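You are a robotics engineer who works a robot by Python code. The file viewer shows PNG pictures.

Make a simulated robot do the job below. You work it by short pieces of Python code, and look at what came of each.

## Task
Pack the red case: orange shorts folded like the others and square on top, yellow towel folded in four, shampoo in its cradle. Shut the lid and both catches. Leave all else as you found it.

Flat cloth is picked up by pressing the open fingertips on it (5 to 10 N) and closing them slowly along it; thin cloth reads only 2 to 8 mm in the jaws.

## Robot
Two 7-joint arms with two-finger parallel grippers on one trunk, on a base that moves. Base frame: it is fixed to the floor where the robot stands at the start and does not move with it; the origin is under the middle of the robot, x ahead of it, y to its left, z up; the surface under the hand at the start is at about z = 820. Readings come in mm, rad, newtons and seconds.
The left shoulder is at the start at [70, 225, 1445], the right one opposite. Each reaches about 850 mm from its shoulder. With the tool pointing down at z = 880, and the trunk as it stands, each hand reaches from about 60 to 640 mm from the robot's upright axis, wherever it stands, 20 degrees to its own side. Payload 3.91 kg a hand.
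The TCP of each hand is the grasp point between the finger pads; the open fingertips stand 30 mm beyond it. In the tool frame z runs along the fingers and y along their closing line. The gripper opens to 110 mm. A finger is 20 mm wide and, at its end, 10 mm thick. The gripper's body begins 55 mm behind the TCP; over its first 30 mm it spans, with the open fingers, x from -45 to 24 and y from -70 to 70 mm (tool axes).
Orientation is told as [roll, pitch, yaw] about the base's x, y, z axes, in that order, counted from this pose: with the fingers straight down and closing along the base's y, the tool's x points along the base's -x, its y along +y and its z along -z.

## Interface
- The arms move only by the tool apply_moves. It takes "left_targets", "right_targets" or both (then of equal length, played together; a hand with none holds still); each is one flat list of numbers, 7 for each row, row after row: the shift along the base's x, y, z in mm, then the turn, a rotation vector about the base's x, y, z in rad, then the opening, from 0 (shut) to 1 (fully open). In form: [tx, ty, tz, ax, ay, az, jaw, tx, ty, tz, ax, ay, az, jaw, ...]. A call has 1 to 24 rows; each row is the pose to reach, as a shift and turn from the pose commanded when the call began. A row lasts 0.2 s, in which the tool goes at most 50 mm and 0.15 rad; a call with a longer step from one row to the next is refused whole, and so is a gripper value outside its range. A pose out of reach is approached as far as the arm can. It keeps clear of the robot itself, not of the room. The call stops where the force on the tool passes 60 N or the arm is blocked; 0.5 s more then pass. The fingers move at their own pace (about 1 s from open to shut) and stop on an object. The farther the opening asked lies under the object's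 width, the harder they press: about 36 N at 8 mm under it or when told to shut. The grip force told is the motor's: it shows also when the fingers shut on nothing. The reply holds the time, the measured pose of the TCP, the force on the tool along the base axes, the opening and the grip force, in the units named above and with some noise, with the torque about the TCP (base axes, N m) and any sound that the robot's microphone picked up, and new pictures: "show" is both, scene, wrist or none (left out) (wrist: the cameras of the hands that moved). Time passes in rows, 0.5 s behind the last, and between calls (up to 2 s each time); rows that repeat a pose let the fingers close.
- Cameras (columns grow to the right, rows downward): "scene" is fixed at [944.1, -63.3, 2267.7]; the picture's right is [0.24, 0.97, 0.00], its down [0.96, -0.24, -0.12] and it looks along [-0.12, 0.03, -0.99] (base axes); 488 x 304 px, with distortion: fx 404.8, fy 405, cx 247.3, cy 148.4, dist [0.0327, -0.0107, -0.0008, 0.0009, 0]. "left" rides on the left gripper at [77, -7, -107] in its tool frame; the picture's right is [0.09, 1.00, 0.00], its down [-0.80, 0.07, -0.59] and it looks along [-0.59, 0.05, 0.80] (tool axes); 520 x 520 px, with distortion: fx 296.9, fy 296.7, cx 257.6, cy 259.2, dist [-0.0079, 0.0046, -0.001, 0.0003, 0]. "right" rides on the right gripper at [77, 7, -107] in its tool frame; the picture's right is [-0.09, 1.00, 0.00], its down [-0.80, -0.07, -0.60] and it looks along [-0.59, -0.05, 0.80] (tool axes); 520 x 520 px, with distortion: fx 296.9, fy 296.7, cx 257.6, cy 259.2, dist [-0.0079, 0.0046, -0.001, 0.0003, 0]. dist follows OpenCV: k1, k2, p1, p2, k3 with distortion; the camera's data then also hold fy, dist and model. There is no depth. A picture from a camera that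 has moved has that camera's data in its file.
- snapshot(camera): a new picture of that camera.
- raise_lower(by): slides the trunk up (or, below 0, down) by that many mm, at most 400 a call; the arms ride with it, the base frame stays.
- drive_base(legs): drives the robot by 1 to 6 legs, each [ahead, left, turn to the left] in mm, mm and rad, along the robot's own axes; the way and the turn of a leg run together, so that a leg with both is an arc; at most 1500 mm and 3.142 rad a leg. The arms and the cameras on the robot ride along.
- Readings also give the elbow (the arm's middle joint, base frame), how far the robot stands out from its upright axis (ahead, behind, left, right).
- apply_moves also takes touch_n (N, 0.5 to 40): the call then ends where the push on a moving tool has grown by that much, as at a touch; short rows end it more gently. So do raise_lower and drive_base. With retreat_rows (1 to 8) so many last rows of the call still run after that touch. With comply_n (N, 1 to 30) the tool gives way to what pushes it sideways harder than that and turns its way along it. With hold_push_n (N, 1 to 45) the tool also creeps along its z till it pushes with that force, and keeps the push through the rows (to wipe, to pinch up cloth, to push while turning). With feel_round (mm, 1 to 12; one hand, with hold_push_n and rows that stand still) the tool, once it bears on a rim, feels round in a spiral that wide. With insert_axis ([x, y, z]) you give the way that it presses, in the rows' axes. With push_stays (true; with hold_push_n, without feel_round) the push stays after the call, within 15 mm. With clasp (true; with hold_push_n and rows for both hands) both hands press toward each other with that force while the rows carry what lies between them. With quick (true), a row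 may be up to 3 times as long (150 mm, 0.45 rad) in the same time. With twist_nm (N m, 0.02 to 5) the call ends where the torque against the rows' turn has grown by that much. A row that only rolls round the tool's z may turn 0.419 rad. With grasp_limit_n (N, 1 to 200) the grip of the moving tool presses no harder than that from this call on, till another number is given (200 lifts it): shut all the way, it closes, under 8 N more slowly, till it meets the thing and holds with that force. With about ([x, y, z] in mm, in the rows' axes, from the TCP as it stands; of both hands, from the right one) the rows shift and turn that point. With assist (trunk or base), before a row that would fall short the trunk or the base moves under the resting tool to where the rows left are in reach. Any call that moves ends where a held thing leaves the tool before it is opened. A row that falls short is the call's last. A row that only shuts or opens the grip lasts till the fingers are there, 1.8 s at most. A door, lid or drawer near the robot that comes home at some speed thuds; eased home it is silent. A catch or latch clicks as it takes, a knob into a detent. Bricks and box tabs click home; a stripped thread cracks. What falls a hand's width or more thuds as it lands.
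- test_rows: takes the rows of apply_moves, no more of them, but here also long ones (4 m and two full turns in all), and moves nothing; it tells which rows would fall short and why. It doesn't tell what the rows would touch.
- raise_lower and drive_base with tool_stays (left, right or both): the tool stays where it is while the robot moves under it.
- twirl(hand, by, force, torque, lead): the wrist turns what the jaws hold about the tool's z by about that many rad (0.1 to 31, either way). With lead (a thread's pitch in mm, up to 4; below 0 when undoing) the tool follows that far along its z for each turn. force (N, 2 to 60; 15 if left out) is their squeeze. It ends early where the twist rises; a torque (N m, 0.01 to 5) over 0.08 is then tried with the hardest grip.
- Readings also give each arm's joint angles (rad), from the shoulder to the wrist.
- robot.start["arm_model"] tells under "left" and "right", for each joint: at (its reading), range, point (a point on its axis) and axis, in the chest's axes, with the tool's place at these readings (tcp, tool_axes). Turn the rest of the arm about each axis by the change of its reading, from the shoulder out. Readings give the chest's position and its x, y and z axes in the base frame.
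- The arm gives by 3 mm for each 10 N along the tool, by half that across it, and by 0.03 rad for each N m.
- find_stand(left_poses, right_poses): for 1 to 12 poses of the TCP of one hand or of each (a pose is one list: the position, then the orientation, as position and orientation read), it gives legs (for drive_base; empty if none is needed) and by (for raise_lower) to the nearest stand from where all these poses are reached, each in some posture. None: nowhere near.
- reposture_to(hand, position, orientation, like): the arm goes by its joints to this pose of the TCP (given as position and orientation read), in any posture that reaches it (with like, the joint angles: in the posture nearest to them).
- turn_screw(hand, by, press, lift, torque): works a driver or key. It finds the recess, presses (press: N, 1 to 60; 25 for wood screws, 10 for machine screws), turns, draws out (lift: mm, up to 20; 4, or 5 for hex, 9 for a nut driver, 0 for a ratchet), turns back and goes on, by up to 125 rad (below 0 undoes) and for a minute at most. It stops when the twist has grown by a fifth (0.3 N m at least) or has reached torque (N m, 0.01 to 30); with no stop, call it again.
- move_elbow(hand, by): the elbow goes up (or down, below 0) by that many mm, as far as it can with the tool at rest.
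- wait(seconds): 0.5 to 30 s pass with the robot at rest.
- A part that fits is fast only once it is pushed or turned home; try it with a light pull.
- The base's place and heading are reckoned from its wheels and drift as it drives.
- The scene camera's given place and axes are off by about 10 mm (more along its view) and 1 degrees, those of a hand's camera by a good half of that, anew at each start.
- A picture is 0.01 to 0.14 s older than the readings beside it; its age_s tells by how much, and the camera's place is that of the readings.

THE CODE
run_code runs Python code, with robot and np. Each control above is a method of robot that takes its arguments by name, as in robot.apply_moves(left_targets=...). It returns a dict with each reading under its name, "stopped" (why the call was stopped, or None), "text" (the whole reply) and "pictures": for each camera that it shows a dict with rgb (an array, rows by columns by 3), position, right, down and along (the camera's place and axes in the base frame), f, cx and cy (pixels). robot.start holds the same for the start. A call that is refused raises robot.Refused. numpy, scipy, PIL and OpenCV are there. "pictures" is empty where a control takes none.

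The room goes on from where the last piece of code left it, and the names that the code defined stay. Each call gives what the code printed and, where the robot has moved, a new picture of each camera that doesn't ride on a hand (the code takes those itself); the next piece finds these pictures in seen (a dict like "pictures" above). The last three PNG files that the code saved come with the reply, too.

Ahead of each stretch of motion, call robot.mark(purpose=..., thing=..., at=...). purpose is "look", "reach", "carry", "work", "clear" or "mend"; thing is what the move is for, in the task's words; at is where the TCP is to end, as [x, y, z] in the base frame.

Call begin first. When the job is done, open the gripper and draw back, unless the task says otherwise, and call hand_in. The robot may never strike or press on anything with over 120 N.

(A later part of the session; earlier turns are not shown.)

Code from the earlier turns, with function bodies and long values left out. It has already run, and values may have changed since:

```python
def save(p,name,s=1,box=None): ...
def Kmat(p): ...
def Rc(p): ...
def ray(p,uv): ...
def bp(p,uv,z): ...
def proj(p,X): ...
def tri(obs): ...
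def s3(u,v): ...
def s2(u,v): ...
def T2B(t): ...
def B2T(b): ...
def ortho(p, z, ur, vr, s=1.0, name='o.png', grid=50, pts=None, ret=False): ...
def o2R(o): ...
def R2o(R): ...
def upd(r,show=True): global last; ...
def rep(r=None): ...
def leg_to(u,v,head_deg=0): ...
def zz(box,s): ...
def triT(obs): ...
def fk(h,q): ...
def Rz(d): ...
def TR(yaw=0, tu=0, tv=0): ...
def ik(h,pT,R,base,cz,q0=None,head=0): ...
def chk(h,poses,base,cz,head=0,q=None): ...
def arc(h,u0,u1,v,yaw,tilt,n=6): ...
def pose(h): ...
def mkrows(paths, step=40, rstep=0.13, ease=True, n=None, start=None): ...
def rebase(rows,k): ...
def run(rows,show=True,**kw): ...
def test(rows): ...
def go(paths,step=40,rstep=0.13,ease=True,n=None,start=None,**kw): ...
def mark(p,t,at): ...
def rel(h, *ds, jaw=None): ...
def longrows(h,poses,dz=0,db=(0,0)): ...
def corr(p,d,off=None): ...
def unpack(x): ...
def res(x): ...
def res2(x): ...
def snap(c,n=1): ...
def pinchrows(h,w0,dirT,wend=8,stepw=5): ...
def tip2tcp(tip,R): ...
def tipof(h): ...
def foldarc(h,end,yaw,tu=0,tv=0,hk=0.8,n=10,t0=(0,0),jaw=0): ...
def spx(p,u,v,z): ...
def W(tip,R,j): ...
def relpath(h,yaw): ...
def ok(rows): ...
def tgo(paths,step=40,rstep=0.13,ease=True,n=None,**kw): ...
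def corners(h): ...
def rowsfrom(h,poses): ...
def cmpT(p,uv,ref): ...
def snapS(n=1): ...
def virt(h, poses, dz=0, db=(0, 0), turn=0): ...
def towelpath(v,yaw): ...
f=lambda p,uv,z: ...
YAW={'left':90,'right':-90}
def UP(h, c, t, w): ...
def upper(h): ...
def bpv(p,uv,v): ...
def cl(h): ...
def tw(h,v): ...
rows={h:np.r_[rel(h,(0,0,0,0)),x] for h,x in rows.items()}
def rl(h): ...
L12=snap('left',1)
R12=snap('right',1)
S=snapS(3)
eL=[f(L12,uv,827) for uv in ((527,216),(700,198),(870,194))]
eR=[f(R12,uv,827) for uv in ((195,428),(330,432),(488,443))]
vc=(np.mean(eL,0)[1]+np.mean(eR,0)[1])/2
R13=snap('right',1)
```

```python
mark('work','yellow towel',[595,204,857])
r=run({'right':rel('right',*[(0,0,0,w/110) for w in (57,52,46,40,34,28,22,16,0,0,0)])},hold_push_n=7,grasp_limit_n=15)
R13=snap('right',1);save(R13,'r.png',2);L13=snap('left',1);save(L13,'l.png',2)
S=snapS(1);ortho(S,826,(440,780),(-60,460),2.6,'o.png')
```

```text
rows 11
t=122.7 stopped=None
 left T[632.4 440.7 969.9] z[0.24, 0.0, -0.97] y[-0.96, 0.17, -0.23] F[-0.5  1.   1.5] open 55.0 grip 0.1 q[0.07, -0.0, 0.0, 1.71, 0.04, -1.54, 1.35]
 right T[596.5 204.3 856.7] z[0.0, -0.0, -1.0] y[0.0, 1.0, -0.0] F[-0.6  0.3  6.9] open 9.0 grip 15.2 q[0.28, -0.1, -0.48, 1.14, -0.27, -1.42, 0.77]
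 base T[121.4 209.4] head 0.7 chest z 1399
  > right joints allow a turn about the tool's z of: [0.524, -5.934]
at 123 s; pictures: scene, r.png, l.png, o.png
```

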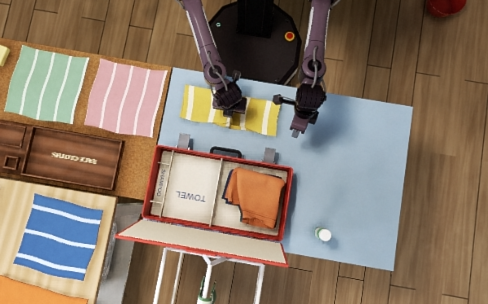

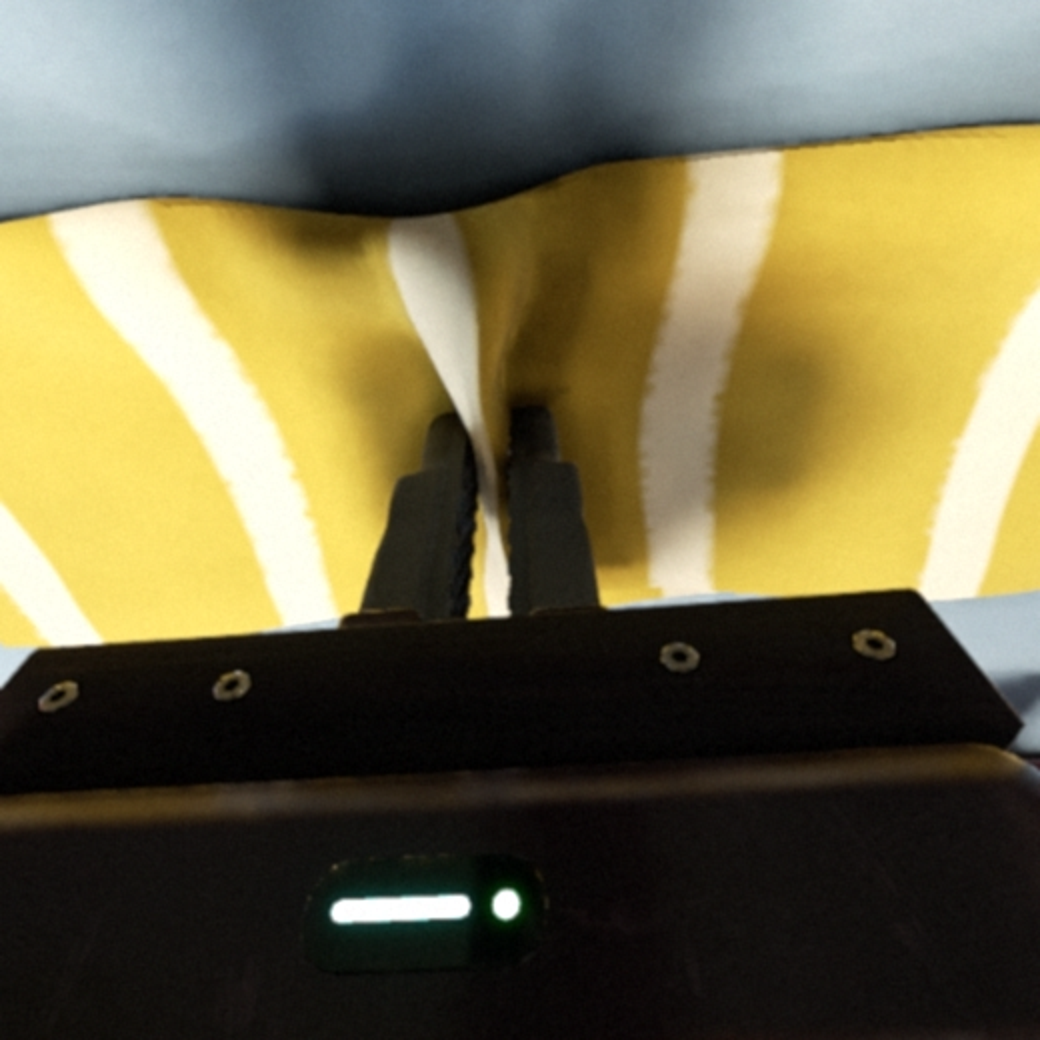

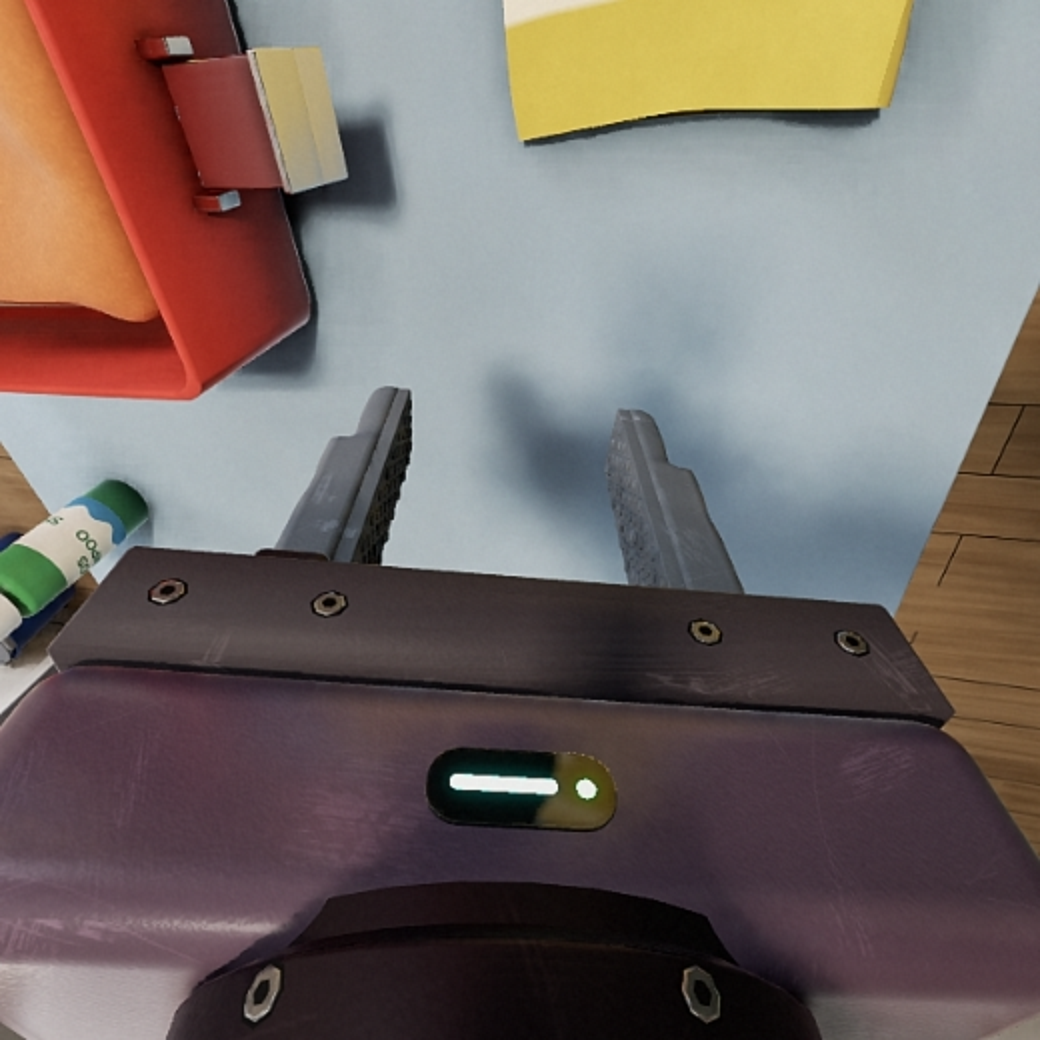

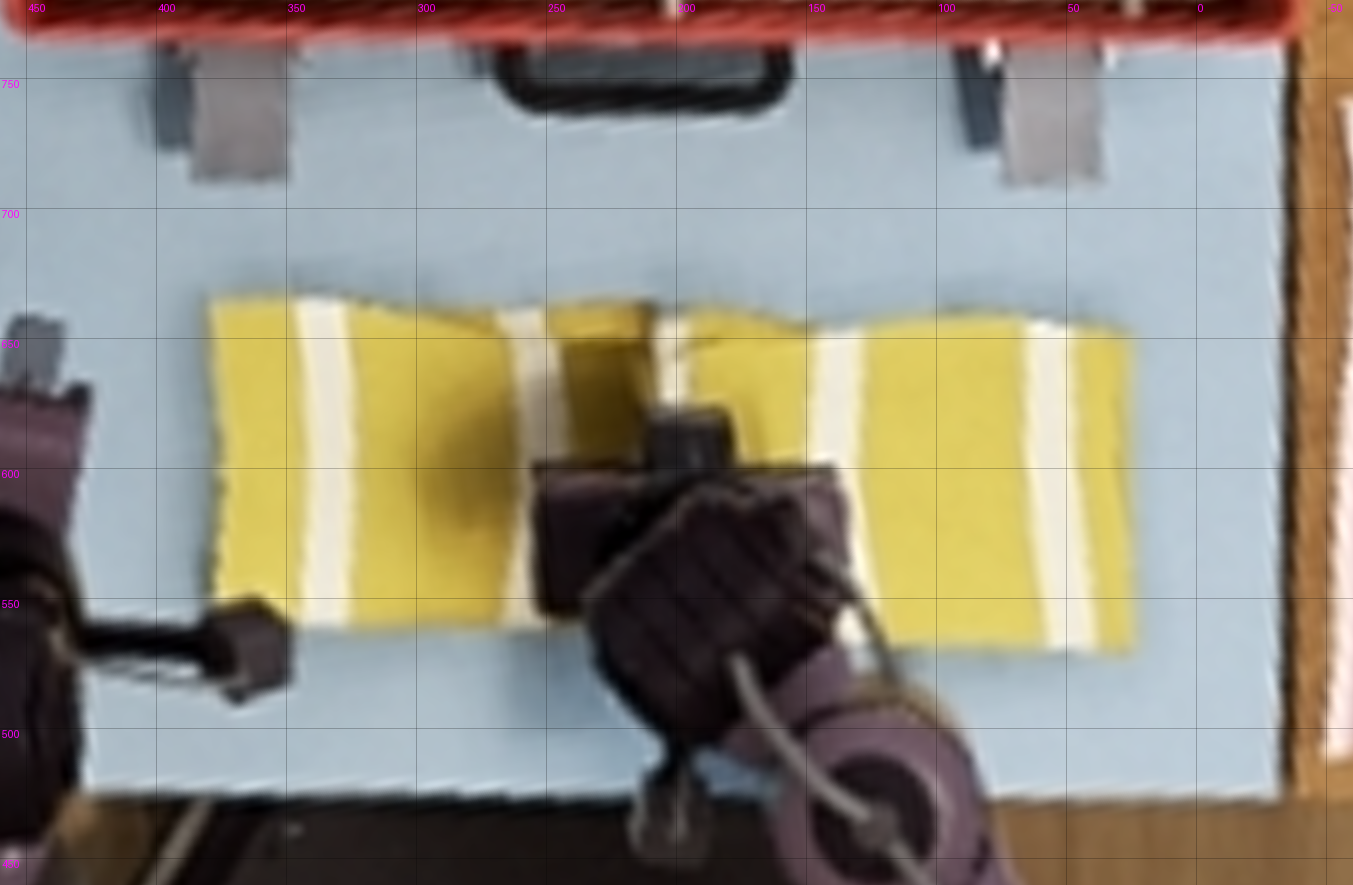

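```python
mark('carry','yellow towel',[715,40,1140])
rows=mkrows({'right':[W([596,204,900],TR(0,0),0),W([600,200,985],TR(-3,0),0),W([625,170,1050],TR(-22,1),0),W([675,100,1095],TR(-62,2),0),W([715,35,1110],TR(-90,2),0)]},step=28,rstep=.11)
if ok(rows):
    run(rows)
    R13=snap('right',1);save(R13,'r.png',2)
    S=snapS(1);save(S,'s.png',5,(120,60,300,220))
```

```text
TEST(21 rows): right hand would fall short: row 11, 12, 13, 14, 15, 16, 17, 18, 19, 20, 21 (row 11: joint 6 at its end (1 is at the shoulder); short by 17.0 mm and 0.105 rad; another posture of the arm reaches the last pose; with assist the robot looks for a place from which the rows are in reach)
at 123 s; pictures: scene
```

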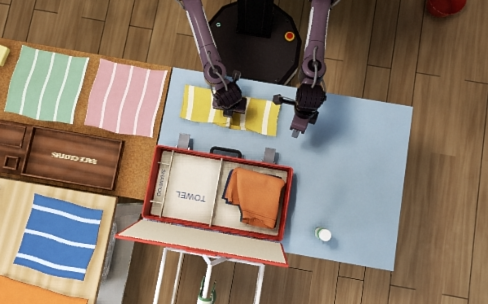

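```python
for tl in (4,8,12):
    path=[W([596,204,900],TR(0,0),0),W([600,200,950],TR(-2,tl*.3),0),W([610,195,1000],TR(-8,tl*.7),0),W([640,165,1050],TR(-25,tl),0),W([690,100,1090],TR(-62,tl),0),W([730,30,1105],TR(-90,tl),0)]
    print(tl,ok({'right':virt('right',path,dz=-45)}))
```

```text
4 True
8 True
12 True
at 123 s; pictures: scene
```

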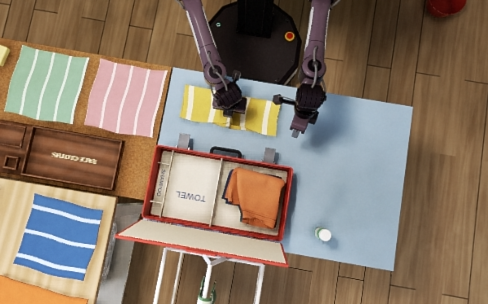

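```python
mark('carry','yellow towel',[728,30,1135])
upd(robot.raise_lower(by=45),False)
tl=4
tgo({'right':[W([600,202,950],TR(-2,1),0),W([608,197,1005],TR(-8,3),0),W([640,165,1052],TR(-25,tl),0),W([690,100,1090],TR(-62,tl),0),W([730,30,1105],TR(-90,tl),0)]},step=28,rstep=.11)
R13=snap('right',1);save(R13,'r.png',2)
S=snapS(1);save(S,'s.png',5,(120,60,300,220))
```

```text
rows 20
t=128.3 stopped=None
 left T[ 633.4  440.3 1014.4] z[0.24, 0.0, -0.97] y[-0.96, 0.17, -0.23] F[0.4 0.7 1.8] open 55.0 grip 0.1 q[0.06, -0.0, -0.0, 1.72, 0.06, -1.53, 1.33]
 right T[ 727.9   29.1 1135.8] z[0.07, 0.0, -1.0] y[1.0, -0.0, 0.07] F[ 0.2  1.5 -0.1] open 8.6 grip 13.7 q[0.59, 0.01, -0.18, 1.39, 0.3, -1.91, 1.45]
 base T[121.5 209.4] head 0.7 chest z 1444
  > right joints allow a turn about the tool's z of: [2.094, -1.222]
at 130 s; pictures: scene, r.png, s.png
```

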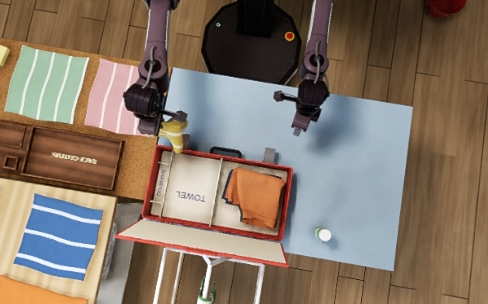

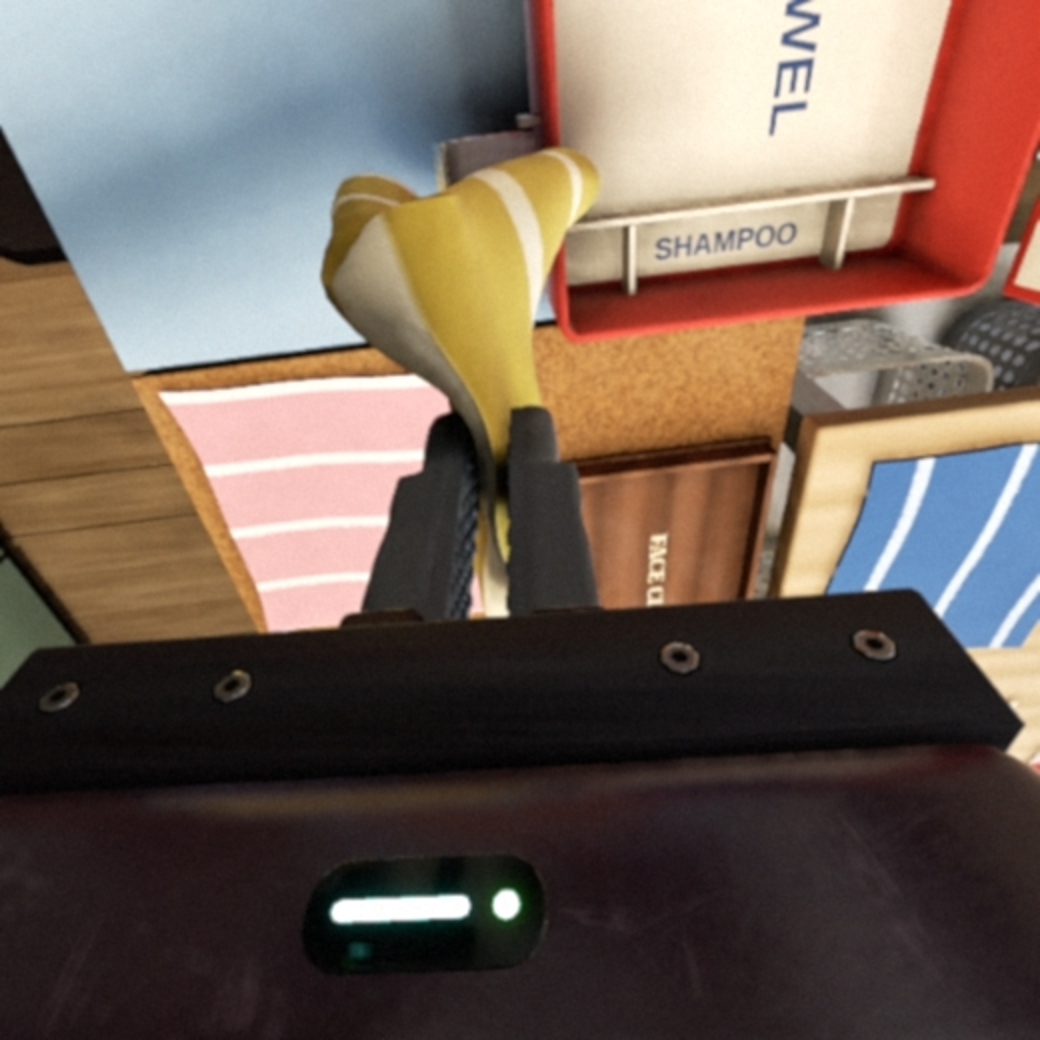

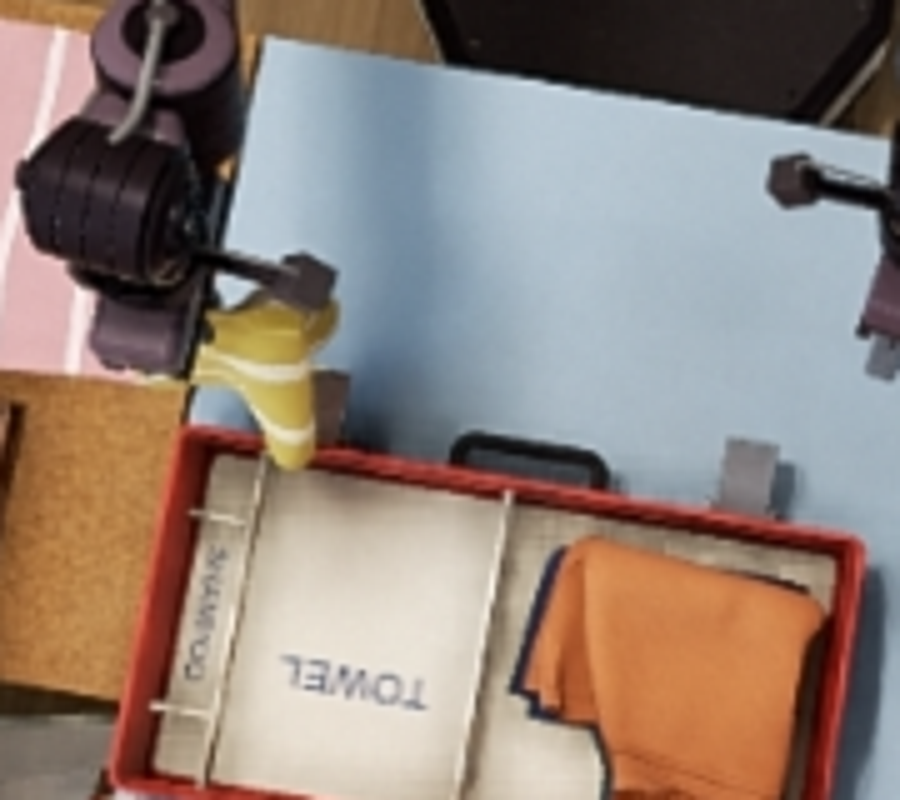

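```python
R14=snap('right',1);S=snapS(1);zs=zz((120,60),5)
save(R14,'r.png',5,(140,50,340,320));save(S,'s.png',12,(135,100,205,170))
print('far end',triT([(R13,s2(597,172)),(S,zs(297,468))]),'near end',triT([(R13,s2(345,182)),(S,zs(337,315))]))
for n,a,b in(('far stop wall end top',(838,268),(152,707)),('near stop wall end top',(632,293),(190,513)),('far stop/divider',(850,196),(212,716)),('near stop/divider',(633,222),(247,522)),('divider far end',(935,184),(205,787))):
    print(n,triT([(R13,s2(*a)),(S,zs(*b))]))
```

```text
far end (array([790.7,  68.2, 928. ]), [array([0.1, 0.4]), array([ 0.1, -0. ])]) near end (array([685.5,  80.3, 961.1]), [array([ 5.5, -2.1]), array([-0.1, -1.5])])
far stop wall end top (array([964.9, -13.7, 846.9]), [array([-0.3,  1.7]), array([0.6, 0.1])])
near stop wall end top (array([828.1, -13.9, 845.7]), [array([-0.2,  1.4]), array([0.5, 0.2])])
far stop/divider (array([964.1,  28.3, 845.3]), [array([-0.2,  1.9]), array([0.6, 0.1])])
near stop/divider (array([827.5,  28.4, 849.5]), [array([0.2, 2.4]), array([0.8, 0.1])])
divider far end (array([1012.2,   32.2,  851.7]), [array([-0.1,  0.4]), array([0.1, 0. ])])
at 131 s; pictures: r.png, s.png
```

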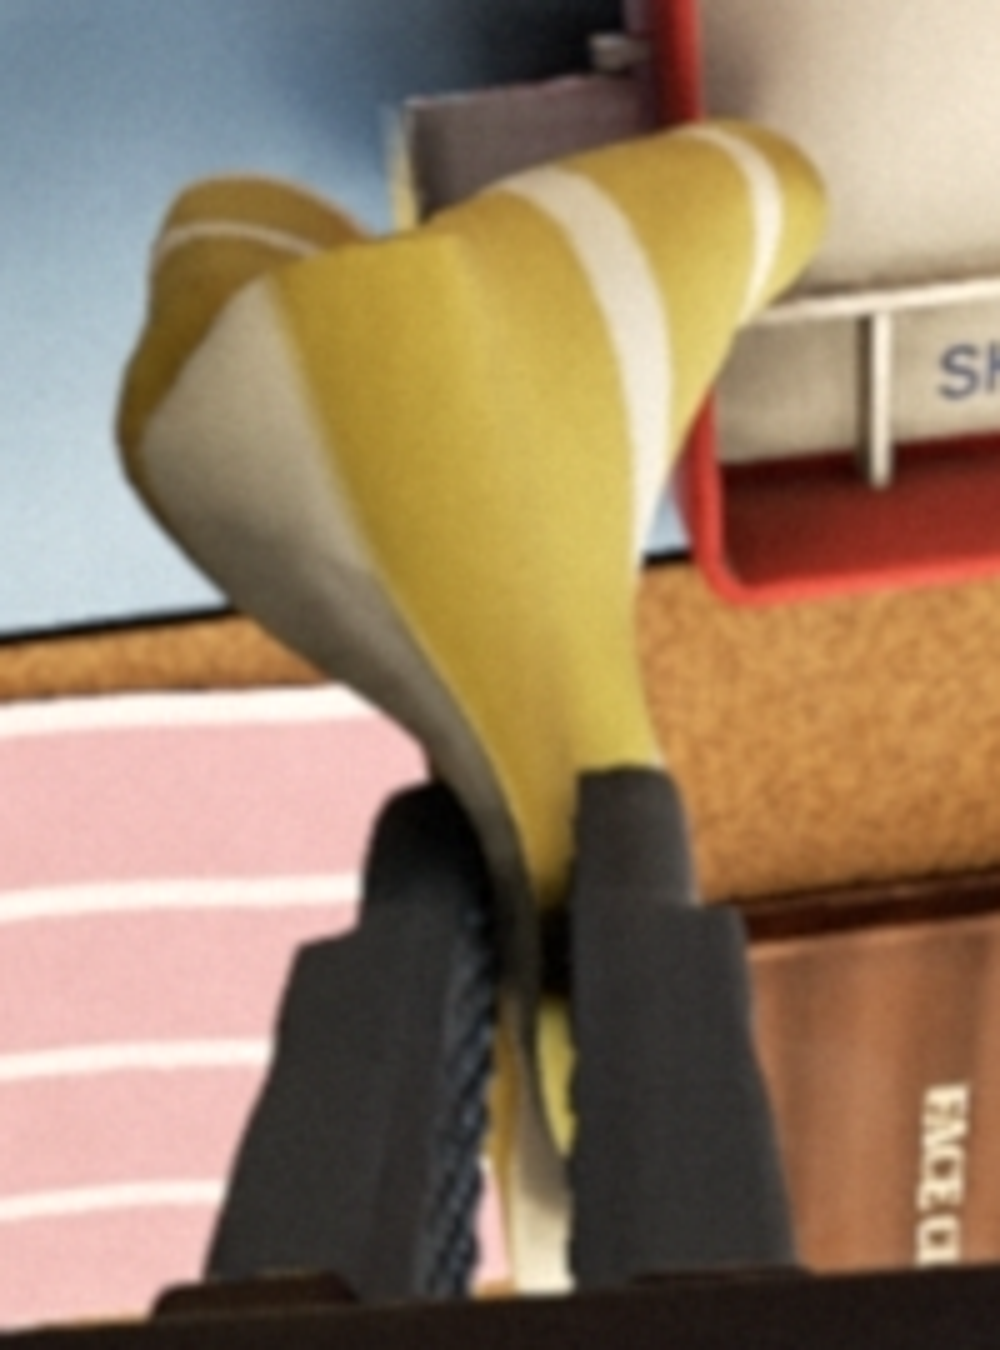

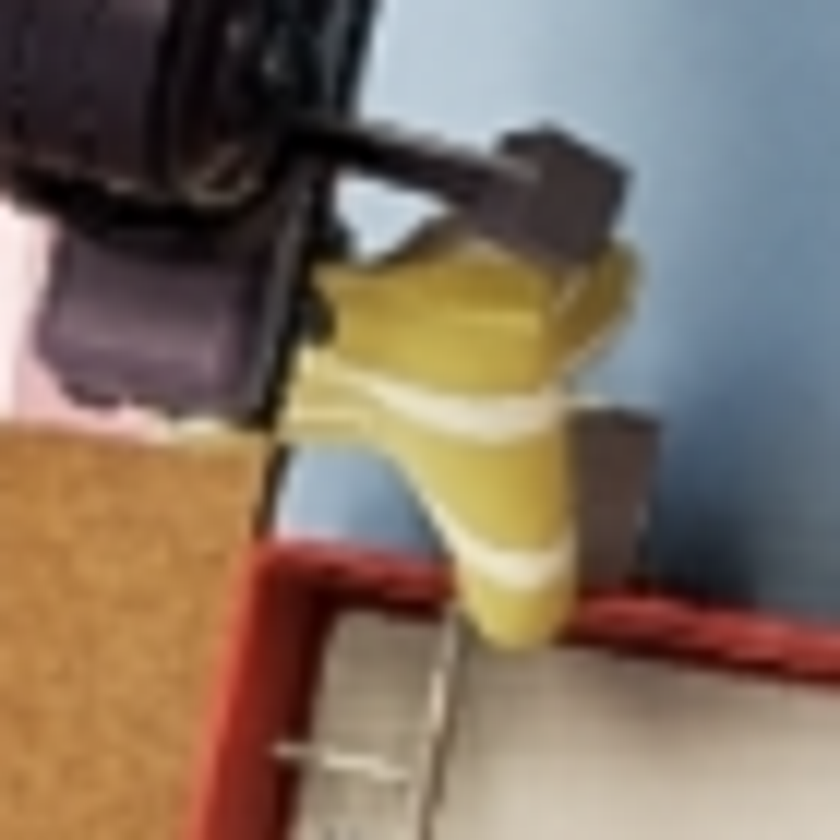

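```python
path=[W([655,118,1015],TR(-90,2),0),W([740,118,1005],TR(-90,-3),0),W([800,118,985],TR(-90,-8),0),W([860,118,950],TR(-90,-14),0),W([905,118,925],TR(-90,-14),0),W([950,118,890],TR(-90,-3),0),W([967,118,845],TR(-90,8),0)]
for dz in (0,45):
    print(dz);chk('right',[(p.round(),R) for p,R,j in path],(335,298),1444-dz)
print(ok(mkrows({'right':[W([690,80,1085],TR(-90,3),0),path[0]]})))
```

```text
0
r [ 654.  118. 1045.] err 0.0 0.000 [-0.4, 0.22, -0.28, 2.26, 0.33, -1.8, 1.59] elbow [ 311.   18. 1165.]
r [ 742.  118. 1035.] err 0.0 0.000 [-0.07, 0.07, -0.19, 1.93, 0.2, -1.91, 1.57] elbow [ 407.   60. 1144.]
r [ 804.  118. 1015.] err 0.0 0.000 [0.17, 0.01, -0.15, 1.6, 0.17, -1.91, 1.55] elbow [ 477.   77. 1152.]
r [867. 118. 979.] err 0.0 0.000 [0.45, -0.04, -0.11, 1.12, 0.17, -1.82, 1.51] elbow [ 555.   90. 1183.]
r [912. 118. 954.] err 0.0 0.000 [0.67, -0.06, -0.05, 0.72, 0.08, -1.64, 1.56] elbow [ 608.   96. 1222.]
r [952. 118. 920.] err 0.0 0.000 [0.76, -0.04, -0.06, 0.49, -0.06, -1.31, 1.7] elbow [ 627.   91. 1241.]
r [963. 118. 875.] err 0.0 0.000 [0.72, -0.02, -0.13, 0.41, -0.09, -0.99, 1.77] elbow [ 621.   87. 1234.]
45
r [ 654.  118. 1045.] err 0.0 0.000 [-0.36, 0.19, -0.24, 2.36, 0.23, -1.94, 1.66] elbow [ 322.   24. 1116.]
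r [ 742.  118. 1035.] err 7.3 0.027 [-0.06, 0.0, -0.11, 2.02, 0.0, -1.99, 1.68] elbow [ 409.   79. 1099.]
r [ 804.  118. 1015.] err 7.9 0.026 [0.17, -0.03, -0.09, 1.69, 0.0, -1.99, 1.66] elbow [ 479.   88. 1108.]
r [867. 118. 979.] err 0.0 0.000 [0.45, -0.03, -0.09, 1.25, 0.09, -1.94, 1.58] elbow [ 555.   90. 1138.]
r [912. 118. 954.] err 0.0 0.000 [0.63, -0.05, -0.07, 0.9, 0.11, -1.78, 1.55] elbow [ 600.   94. 1170.]
r [952. 118. 920.] err 0.0 0.000 [0.67, -0.04, -0.05, 0.76, -0.03, -1.49, 1.67] elbow [ 609.   91. 1178.]
r [963. 118. 875.] err 0.0 0.000 [0.6, -0.0, -0.12, 0.74, -0.14, -1.2, 1.81] elbow [ 593.   80. 1164.]
True
at 131 s; pictures: scene
```

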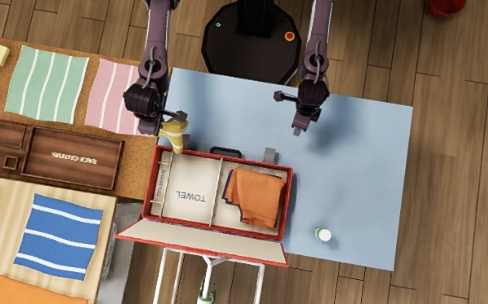

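```python
mark('carry','yellow towel',[655,118,1048])
tgo({'right':[W([685,75,1095],TR(-90,4),0),W([658,110,1055],TR(-90,3),0),W([655,118,1018],TR(-90,2),0)]},step=24,show=False)
upd(robot.drive_base(legs=[leg_to(335,298)],tool_stays='right'))
R13=snap('right',1);save(R13,'r.png',2)
S=snapS(1);save(S,'s.png',5,(120,60,300,220));L13=snap('left',2);save(L13,'l.png',2)
```

```text
t=138.0 stopped=None
 left T[ 851.2  520.7 1014.4] z[0.24, -0.0, -0.97] y[-0.95, 0.19, -0.23] F[0.6 1.4 0.7] open 55.0 grip 0.1 q[0.07, -0.0, -0.0, 1.71, 0.06, -1.53, 1.33]
 right T[ 654.5  117.1 1047.4] z[0.03, -0.0, -1.0] y[1.0, -0.0, 0.03] F[ 2.4  1.1 -0.2] open 8.6 grip 13.6 q[-0.36, 0.27, -0.35, 2.26, 0.42, -1.81, 1.58]
 base T[336.2 295.4] head -0.5 chest z 1444
at 140 s; pictures: scene, r.png, s.png, l.png
```

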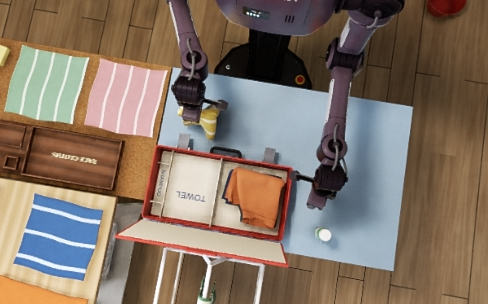

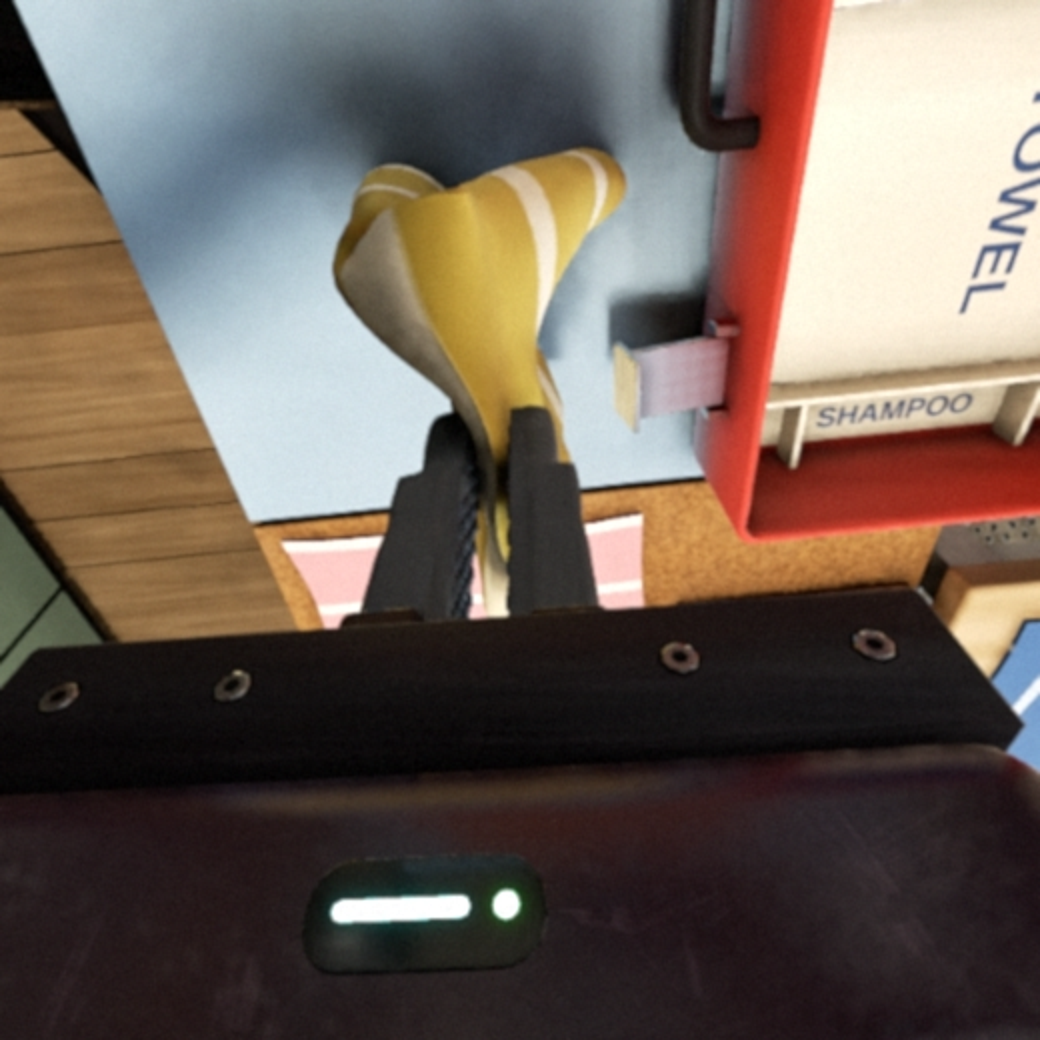

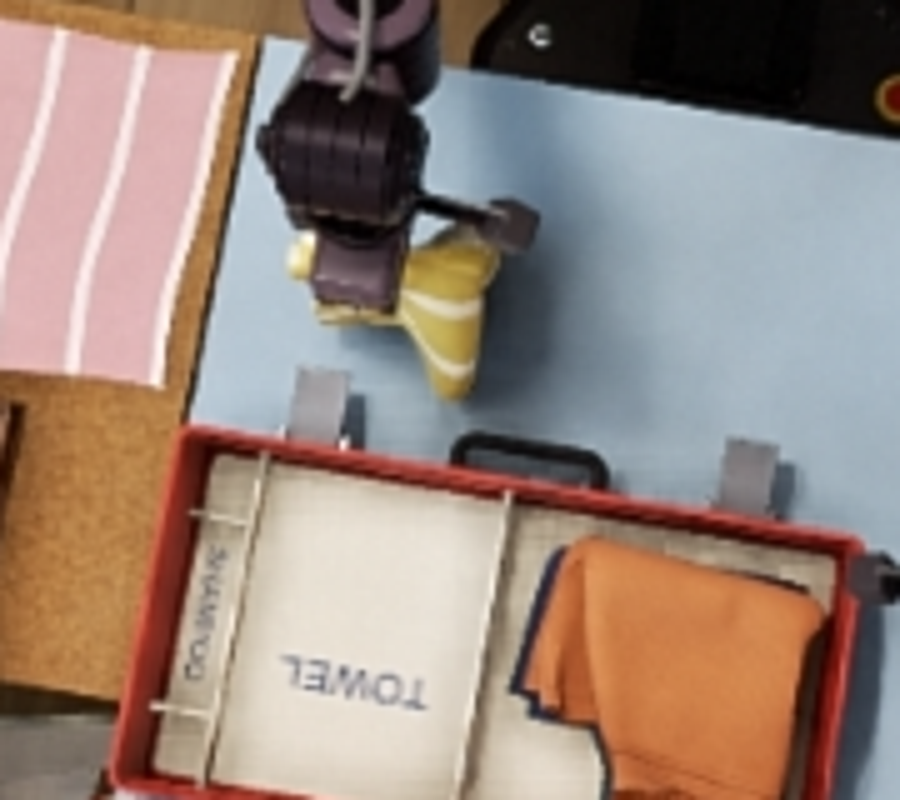

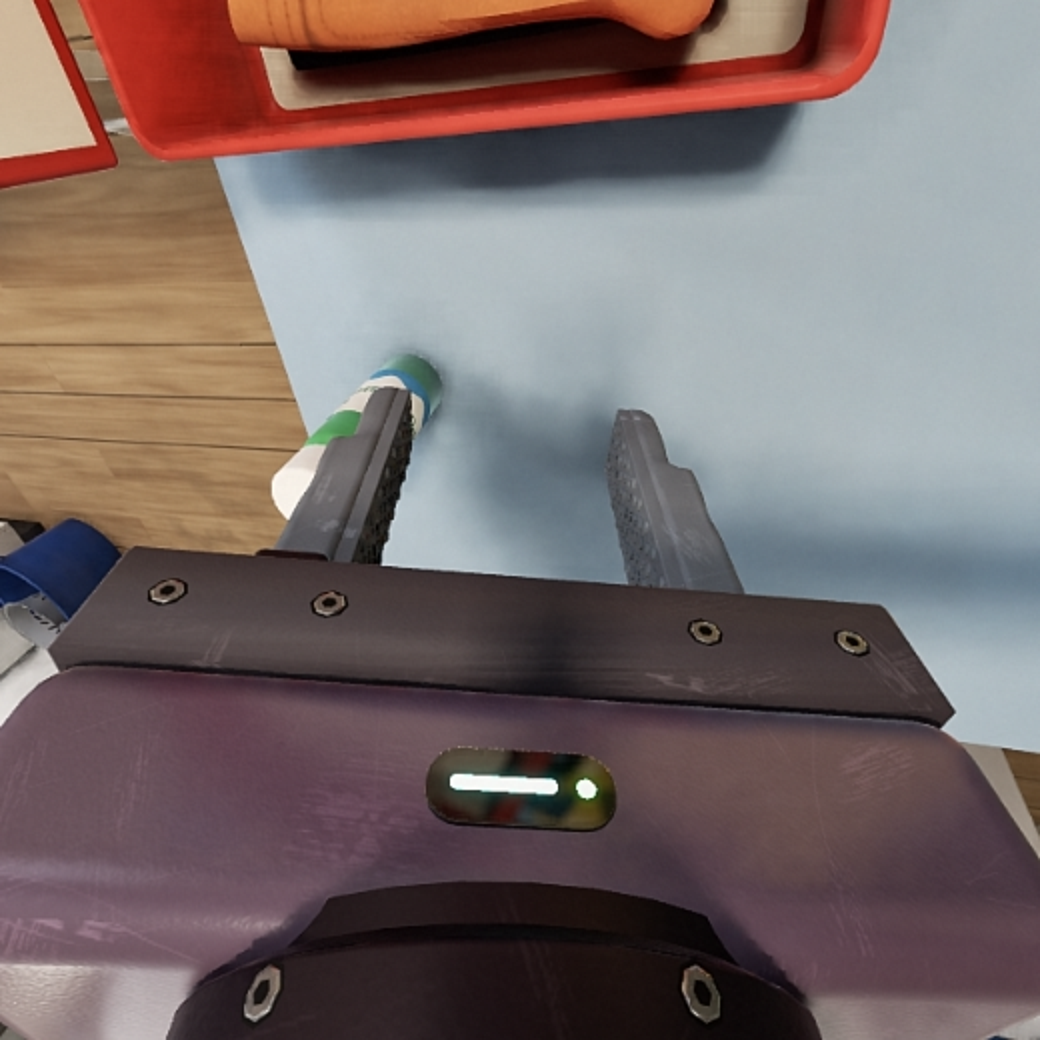

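```python
mark('carry','yellow towel',[897,120,960])
tgo({'right':[W([740,120,1008],TR(-90,-3),0),W([800,120,988],TR(-90,-8),0),W([850,120,955],TR(-90,-14),0),W([890,120,932],TR(-90,-15),0)]},step=20,rstep=.08)
R13=snap('right',1);save(R13,'r.png',2)
S=snapS(2);ortho(S,900,(660,1030),(-40,260),3.2,'o.png')
```

```text
rows 15
t=144.0 stopped=None
 left T[ 850.8  521.1 1014.6] z[0.24, -0.0, -0.97] y[-0.95, 0.19, -0.23] F[-0.5  1.5  1.4] open 55.0 grip 0.0 q[0.06, -0.0, -0.0, 1.72, 0.06, -1.53, 1.33]
 right T[897.6 121.  961. ] z[-0.26, -0.0, -0.97] y[0.97, 0.0, -0.26] F[ 0.1  0.4 -0.4] open 8.3 grip 13.3 q[0.61, -0.08, -0.12, 0.84, 0.29, -1.71, 1.41]
 base T[336.  295.4] head -0.3 chest z 1444
  > right joints allow a turn about the tool's z of: [2.443, -5.585]
at 145 s; pictures: scene, r.png, o.png
```

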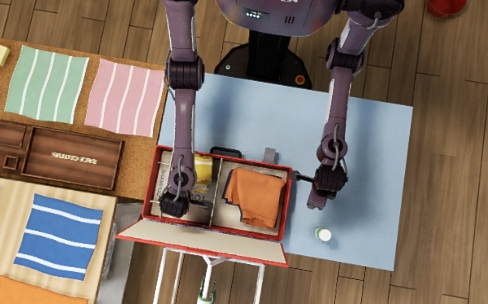

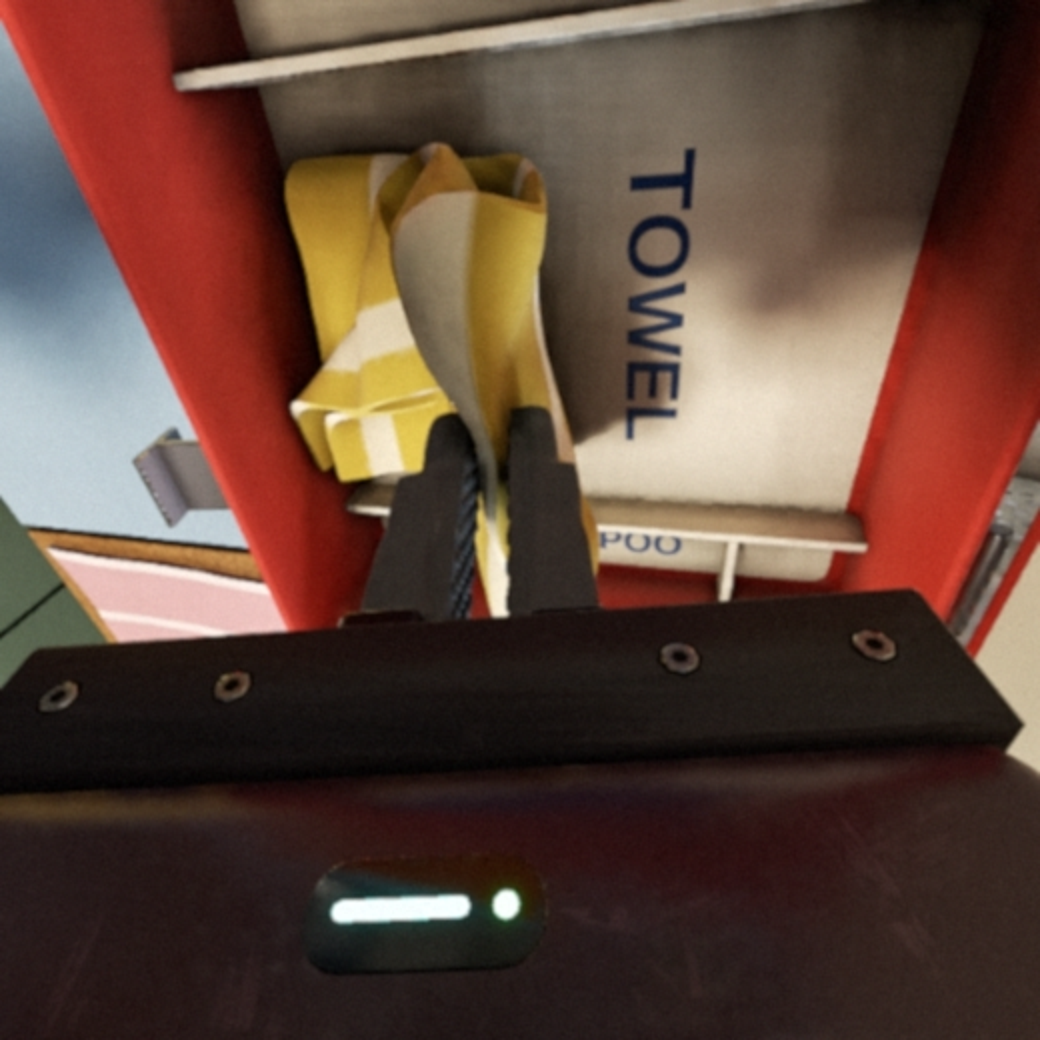

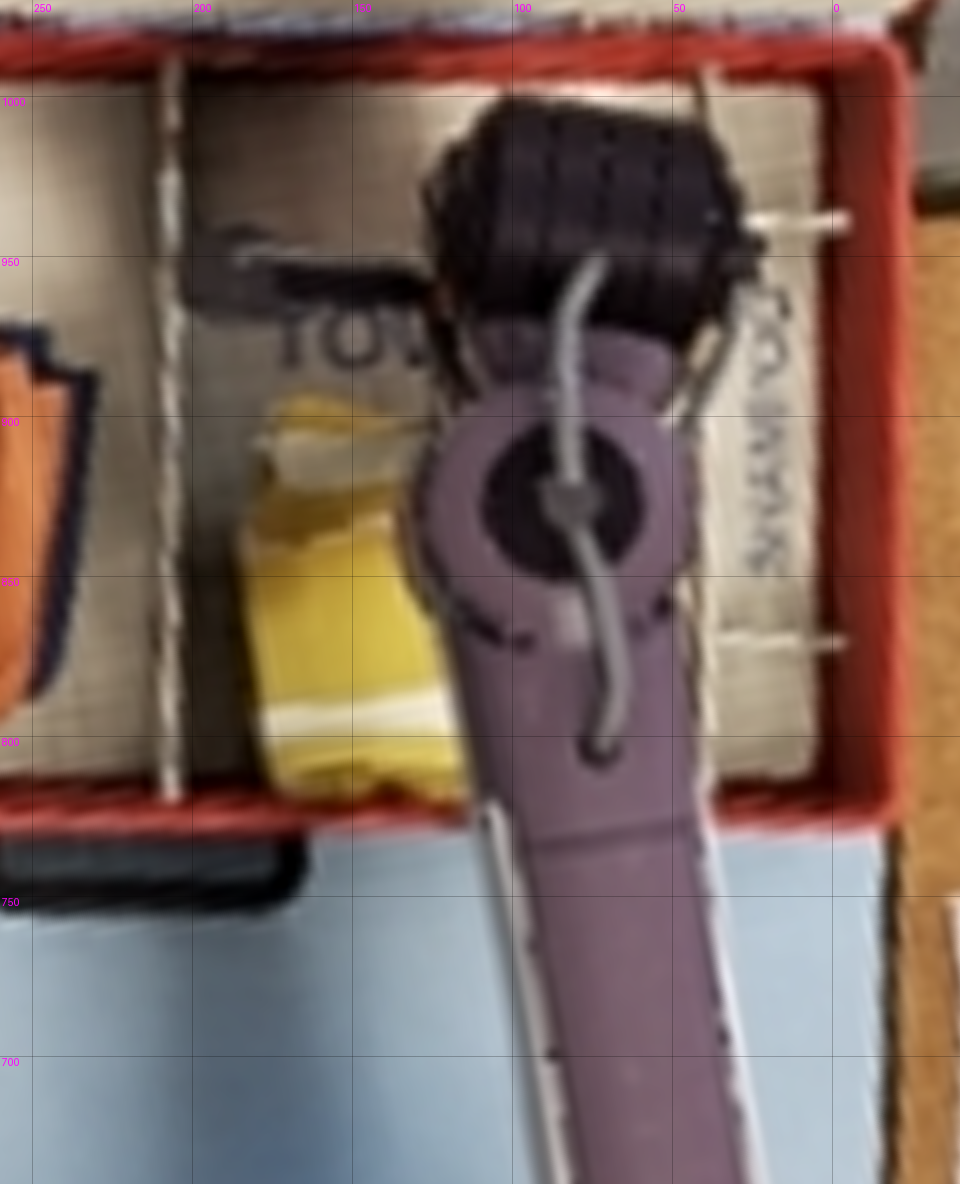

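```python
mark('carry','yellow towel',[960,120,882])
tgo({'right':[W([928,120,902],TR(-90,-8),0),W([952,120,872],TR(-90,2),0),W([964,120,853],TR(-90,7),0)]},step=17,rstep=.07)
R13=snap('right',1);save(R13,'r.png',2)
S=snapS(2);ortho(S,840,(750,1030),(-40,260),3.2,'o.png')
```

```text
rows 8
t=147.2 stopped=None
 left T[ 850.9  521.  1014.5] z[0.24, -0.0, -0.97] y[-0.95, 0.19, -0.23] F[0.2 1.7 2.3] open 55.0 grip 0.1 q[0.06, -0.0, -0.0, 1.72, 0.06, -1.53, 1.33]
 right T[961.4 119.9 881.6] z[0.12, 0.01, -0.99] y[0.99, 0.0, 0.12] F[-0.4 -0.7  2.1] open 8.3 grip 12.8 q[0.7, -0.11, 0.02, 0.47, 0.18, -1.04, 1.45]
 base T[336.  295.4] head -0.3 chest z 1444
  > right joints allow a turn about the tool's z of: [1.92, -5.236]
at 147 s; pictures: scene, r.png, o.png
```

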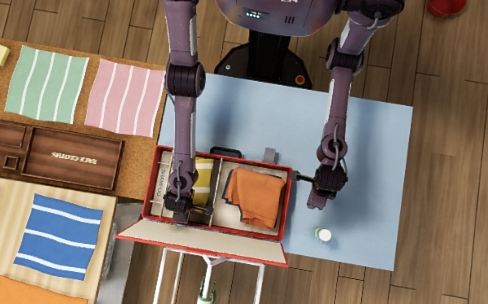

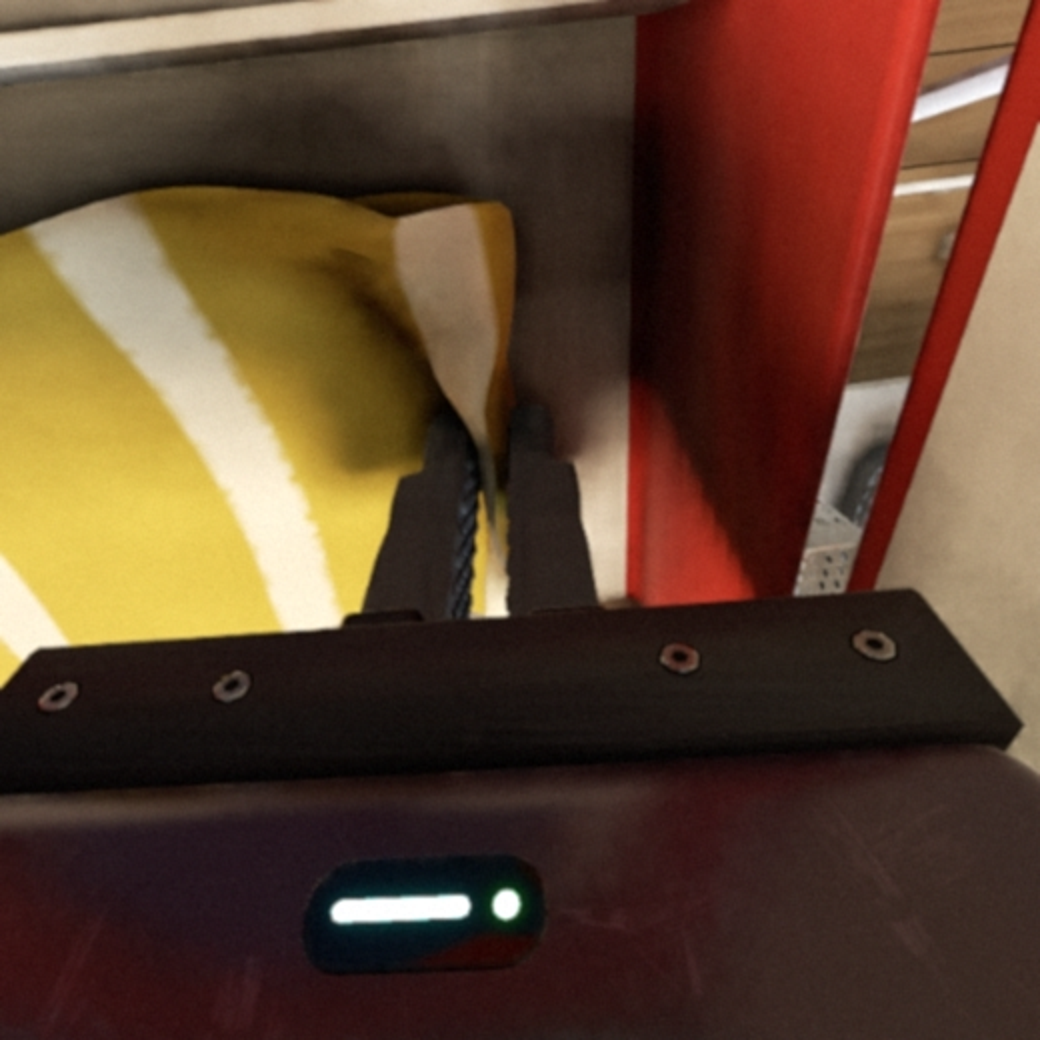

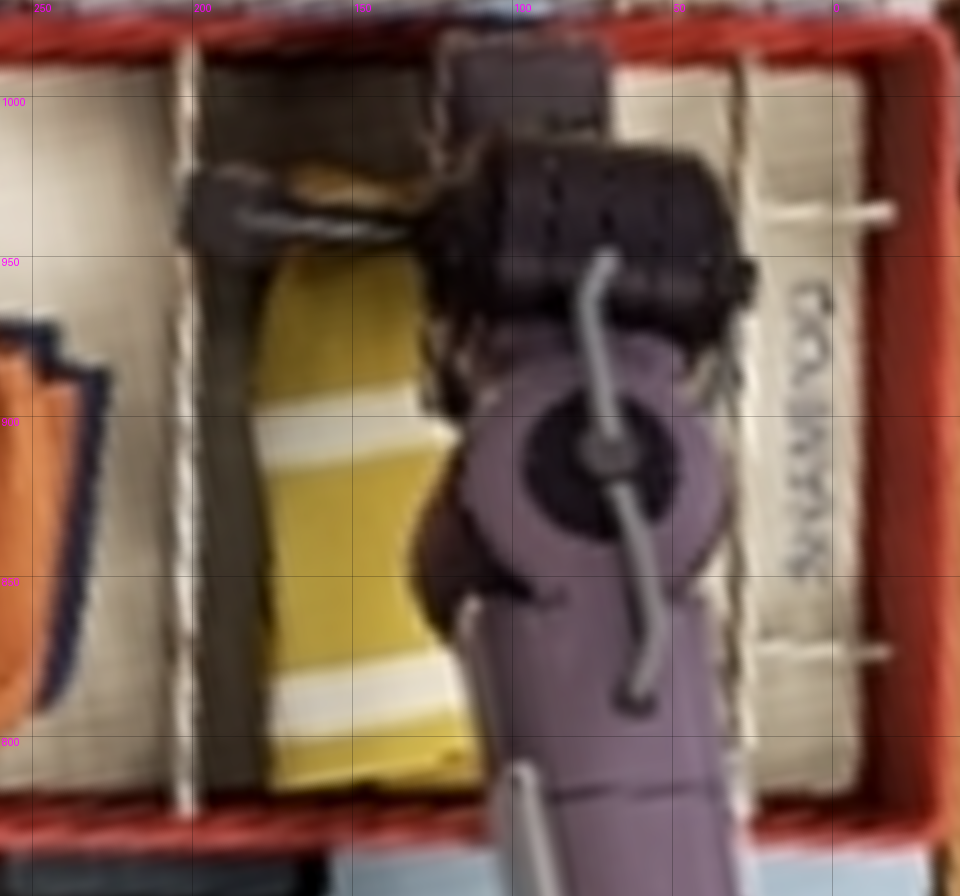

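```python
mark('clear','yellow towel',[850,90,1030])
tgo({'right':[W([968,120,847],TR(-90,10),0),W([973,120,847],TR(-90,12),.2),W([978,120,852],TR(-90,14),.24),W([978,120,885],TR(-90,15),.24),W([945,115,950],TR(-90,14),.3),W([860,90,1000],TR(-90,10),.4)]},step=22,rstep=.07,grasp_limit_n=200)
R13=snap('right',2);save(R13,'r.png',2)
S=snapS(2);ortho(S,840,(750,1030),(-40,260),3.2,'o.png')
```

```text
rows 13
t=150.3 stopped=None
 left T[ 851.1  520.8 1014.5] z[0.24, -0.0, -0.97] y[-0.95, 0.19, -0.23] F[-0.3  1.2  1.4] open 55.0 grip 0.0 q[0.07, -0.0, -0.0, 1.71, 0.06, -1.53, 1.33]
 right T[ 853.3   88.7 1030.1] z[0.18, -0.0, -0.98] y[0.98, -0.0, 0.18] F[0.3 1.1 0.5] open 42.9 grip 0.2 q[0.15, 0.03, -0.15, 1.68, 0.36, -1.64, 1.35]
 base T[336.  295.4] head -0.3 chest z 1444
  > right joints allow a turn about the tool's z of: [2.443, -5.76]
at 150 s; pictures: scene, r.png, o.png
```

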